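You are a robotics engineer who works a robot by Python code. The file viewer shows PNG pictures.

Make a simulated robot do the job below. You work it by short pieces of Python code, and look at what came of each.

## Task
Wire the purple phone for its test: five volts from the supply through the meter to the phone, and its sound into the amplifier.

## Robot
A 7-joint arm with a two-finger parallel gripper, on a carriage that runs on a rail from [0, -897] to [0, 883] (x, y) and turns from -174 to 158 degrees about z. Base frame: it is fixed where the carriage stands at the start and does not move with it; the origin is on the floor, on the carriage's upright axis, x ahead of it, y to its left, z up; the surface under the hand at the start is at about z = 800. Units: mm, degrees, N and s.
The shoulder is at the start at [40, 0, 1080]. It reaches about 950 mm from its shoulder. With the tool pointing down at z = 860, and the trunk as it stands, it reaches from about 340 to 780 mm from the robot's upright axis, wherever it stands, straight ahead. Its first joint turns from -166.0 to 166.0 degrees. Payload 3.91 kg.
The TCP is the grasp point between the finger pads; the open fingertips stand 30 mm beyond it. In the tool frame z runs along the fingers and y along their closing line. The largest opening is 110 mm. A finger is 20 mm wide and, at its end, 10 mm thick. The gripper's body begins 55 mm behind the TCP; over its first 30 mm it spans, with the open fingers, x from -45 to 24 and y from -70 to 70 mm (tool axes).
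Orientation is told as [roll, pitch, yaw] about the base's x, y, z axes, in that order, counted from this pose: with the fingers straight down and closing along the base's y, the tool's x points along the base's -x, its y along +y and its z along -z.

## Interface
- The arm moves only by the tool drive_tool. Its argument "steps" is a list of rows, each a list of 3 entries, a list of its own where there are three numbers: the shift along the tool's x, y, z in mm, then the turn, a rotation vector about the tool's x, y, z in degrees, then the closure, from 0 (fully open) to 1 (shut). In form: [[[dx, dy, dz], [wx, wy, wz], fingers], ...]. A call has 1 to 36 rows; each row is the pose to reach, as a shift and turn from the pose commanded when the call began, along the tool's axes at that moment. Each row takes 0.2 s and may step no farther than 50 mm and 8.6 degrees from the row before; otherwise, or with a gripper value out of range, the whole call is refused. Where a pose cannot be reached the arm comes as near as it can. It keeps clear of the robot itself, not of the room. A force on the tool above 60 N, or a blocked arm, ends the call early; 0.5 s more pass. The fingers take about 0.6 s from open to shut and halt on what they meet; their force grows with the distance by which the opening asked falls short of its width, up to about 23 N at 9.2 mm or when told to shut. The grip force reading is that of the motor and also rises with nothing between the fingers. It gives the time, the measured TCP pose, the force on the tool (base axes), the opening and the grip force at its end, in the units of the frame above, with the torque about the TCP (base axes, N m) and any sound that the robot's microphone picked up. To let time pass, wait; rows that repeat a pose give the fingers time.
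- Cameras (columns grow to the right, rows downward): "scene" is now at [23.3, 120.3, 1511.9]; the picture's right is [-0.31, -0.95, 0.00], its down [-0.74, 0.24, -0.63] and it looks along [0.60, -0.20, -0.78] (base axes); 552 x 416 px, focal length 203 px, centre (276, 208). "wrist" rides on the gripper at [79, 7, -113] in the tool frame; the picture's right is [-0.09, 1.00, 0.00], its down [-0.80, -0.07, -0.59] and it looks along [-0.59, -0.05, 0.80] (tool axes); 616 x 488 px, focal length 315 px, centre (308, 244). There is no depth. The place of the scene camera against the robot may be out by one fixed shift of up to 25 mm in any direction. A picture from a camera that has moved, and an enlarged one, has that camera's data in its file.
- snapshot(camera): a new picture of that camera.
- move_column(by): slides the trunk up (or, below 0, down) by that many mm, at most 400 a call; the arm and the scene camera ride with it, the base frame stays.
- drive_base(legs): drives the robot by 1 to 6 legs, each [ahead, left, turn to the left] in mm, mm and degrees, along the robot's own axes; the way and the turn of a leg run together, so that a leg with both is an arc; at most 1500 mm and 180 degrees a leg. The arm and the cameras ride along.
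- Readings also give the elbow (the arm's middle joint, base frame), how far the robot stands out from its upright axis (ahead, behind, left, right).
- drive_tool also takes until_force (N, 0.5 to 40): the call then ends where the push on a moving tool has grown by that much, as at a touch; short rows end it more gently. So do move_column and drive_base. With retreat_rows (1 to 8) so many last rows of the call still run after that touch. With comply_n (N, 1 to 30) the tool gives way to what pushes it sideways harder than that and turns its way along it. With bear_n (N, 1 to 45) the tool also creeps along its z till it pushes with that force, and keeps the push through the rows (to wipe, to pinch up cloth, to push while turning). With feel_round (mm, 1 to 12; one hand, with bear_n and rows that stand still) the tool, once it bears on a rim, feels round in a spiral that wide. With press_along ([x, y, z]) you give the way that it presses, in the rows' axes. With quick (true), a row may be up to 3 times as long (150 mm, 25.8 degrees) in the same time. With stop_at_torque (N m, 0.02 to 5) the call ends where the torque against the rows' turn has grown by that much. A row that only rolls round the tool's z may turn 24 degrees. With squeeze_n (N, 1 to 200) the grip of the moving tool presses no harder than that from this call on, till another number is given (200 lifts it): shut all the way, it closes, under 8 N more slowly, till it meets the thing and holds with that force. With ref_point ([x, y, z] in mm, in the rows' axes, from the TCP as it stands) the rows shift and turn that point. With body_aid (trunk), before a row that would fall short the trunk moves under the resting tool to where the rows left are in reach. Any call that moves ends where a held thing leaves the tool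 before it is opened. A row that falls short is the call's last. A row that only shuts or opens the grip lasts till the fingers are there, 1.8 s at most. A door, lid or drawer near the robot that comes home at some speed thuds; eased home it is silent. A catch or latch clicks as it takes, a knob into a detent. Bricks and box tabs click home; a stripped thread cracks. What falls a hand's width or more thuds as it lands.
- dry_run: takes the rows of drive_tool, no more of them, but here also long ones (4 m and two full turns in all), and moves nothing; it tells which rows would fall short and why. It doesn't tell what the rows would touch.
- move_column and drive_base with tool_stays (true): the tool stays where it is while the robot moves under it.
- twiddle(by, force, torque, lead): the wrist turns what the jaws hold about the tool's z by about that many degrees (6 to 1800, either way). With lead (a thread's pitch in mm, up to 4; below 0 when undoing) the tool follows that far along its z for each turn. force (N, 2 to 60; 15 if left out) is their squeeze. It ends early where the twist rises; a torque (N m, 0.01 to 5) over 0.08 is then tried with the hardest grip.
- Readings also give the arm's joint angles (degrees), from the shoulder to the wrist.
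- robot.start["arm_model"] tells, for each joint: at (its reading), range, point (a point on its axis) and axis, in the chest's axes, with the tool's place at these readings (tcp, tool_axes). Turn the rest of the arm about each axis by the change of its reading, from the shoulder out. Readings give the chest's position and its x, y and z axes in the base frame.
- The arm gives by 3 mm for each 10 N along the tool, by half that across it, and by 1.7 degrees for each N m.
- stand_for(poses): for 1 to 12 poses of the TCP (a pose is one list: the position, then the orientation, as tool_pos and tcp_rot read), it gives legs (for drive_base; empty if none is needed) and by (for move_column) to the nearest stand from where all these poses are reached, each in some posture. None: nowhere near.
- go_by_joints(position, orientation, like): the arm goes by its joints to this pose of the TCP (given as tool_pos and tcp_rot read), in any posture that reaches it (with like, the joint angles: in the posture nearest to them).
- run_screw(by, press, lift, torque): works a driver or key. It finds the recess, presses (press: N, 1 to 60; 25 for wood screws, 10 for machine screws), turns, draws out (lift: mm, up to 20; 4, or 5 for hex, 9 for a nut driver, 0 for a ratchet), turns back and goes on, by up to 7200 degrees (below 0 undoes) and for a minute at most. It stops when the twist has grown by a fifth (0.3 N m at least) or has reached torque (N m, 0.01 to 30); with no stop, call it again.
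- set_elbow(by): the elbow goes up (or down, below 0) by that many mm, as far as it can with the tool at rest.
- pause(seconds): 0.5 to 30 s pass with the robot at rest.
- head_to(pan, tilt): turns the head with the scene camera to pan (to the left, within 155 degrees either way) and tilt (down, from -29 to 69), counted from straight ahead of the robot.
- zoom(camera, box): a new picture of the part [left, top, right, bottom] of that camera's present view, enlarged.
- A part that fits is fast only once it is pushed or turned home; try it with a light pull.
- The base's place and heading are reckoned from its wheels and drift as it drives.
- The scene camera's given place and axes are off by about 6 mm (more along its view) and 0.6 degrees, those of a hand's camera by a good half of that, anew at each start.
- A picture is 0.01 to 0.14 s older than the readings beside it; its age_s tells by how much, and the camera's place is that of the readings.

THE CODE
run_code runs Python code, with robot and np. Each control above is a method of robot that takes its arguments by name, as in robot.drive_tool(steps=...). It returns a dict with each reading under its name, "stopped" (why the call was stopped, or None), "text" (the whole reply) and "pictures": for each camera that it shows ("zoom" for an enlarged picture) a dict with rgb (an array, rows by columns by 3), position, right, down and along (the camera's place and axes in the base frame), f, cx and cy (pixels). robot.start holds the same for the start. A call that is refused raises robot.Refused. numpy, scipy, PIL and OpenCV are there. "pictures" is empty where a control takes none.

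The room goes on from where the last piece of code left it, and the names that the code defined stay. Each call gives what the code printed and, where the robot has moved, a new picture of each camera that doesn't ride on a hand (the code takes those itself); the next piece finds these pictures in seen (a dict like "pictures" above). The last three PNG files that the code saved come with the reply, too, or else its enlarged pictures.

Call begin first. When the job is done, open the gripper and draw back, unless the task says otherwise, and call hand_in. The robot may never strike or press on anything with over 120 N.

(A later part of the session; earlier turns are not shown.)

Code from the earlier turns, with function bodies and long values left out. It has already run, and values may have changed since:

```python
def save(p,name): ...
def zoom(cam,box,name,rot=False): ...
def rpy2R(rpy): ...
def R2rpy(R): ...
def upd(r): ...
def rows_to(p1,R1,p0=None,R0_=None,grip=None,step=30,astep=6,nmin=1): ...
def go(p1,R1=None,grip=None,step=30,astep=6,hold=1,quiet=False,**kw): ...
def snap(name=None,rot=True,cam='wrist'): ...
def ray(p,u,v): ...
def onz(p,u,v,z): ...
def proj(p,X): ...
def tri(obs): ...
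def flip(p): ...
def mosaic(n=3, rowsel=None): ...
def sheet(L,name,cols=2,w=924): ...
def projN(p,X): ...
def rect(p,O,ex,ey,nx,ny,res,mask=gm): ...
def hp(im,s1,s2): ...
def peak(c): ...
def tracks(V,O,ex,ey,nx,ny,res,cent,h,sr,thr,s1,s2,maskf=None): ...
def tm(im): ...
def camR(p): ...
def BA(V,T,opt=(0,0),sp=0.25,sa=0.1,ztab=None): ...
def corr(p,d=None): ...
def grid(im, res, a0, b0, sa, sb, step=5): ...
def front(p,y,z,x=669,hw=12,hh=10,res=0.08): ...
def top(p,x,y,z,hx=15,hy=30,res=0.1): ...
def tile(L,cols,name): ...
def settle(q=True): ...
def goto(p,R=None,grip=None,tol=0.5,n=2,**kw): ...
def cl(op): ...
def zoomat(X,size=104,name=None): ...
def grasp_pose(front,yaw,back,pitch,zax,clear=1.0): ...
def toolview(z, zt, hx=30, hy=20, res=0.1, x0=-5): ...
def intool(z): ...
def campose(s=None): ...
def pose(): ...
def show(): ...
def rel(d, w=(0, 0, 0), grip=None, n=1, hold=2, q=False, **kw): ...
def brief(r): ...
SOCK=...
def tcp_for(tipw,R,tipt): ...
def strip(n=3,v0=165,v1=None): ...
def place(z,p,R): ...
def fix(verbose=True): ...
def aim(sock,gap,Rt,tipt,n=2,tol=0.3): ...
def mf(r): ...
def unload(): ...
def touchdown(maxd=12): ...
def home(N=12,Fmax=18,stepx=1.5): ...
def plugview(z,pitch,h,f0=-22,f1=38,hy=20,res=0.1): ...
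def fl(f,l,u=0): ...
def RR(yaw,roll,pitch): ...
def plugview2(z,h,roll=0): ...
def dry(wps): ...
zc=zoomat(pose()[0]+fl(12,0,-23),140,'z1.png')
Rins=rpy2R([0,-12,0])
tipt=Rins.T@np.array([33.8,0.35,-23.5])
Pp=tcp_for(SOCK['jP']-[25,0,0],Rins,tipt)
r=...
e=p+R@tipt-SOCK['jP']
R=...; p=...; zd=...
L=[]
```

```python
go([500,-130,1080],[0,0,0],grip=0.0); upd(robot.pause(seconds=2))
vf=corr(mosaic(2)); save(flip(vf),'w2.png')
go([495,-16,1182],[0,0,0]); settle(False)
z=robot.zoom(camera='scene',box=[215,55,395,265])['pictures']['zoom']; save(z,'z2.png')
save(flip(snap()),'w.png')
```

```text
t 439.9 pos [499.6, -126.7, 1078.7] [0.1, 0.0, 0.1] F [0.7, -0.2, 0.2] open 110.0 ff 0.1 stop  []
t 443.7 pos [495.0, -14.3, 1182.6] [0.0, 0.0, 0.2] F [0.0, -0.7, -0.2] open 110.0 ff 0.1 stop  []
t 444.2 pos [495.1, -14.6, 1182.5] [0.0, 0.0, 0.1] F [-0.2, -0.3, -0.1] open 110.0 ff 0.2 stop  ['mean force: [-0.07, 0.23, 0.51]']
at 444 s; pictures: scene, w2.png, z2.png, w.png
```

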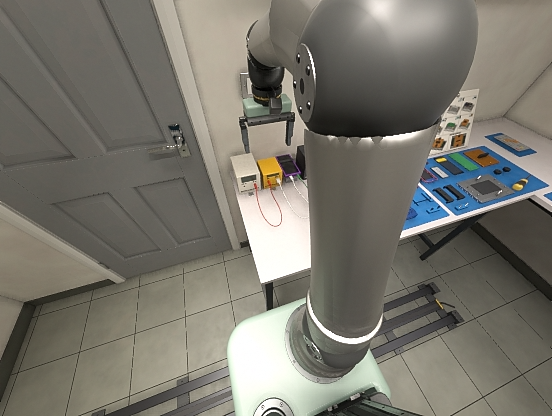

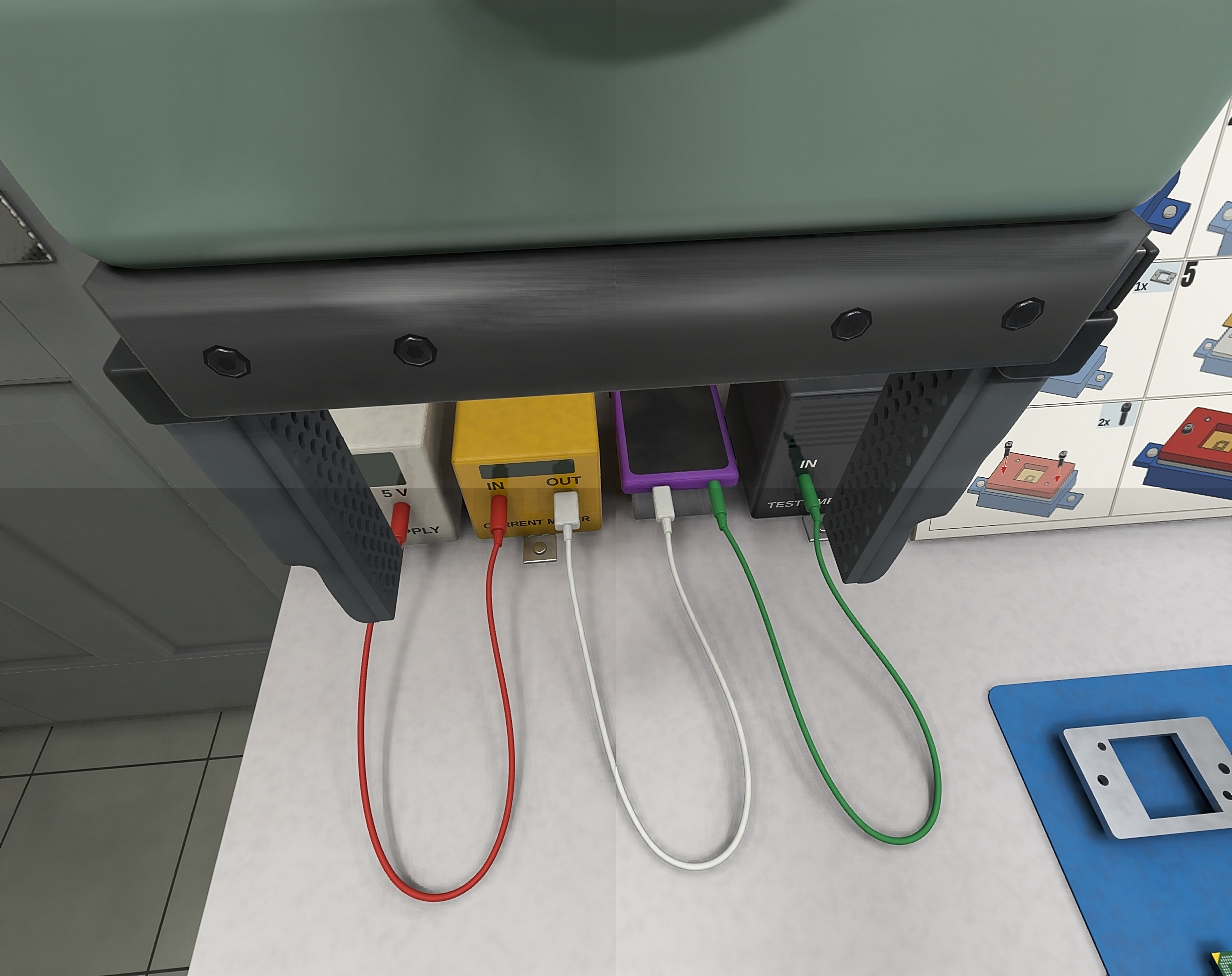

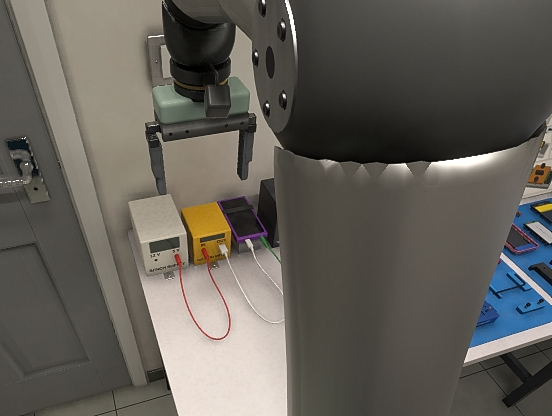

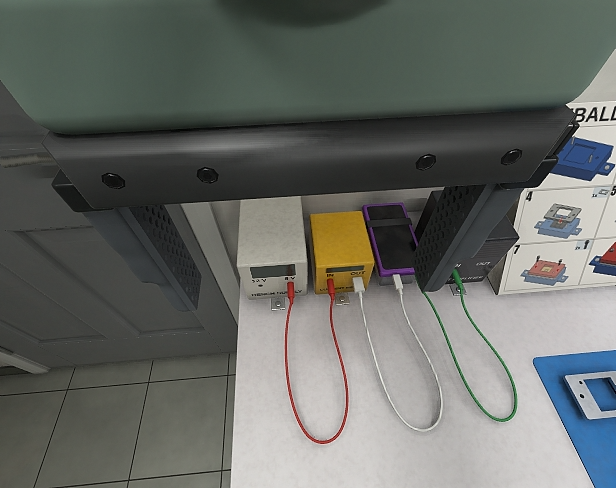

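Request:
hand_in()

```text
Handed in.
```

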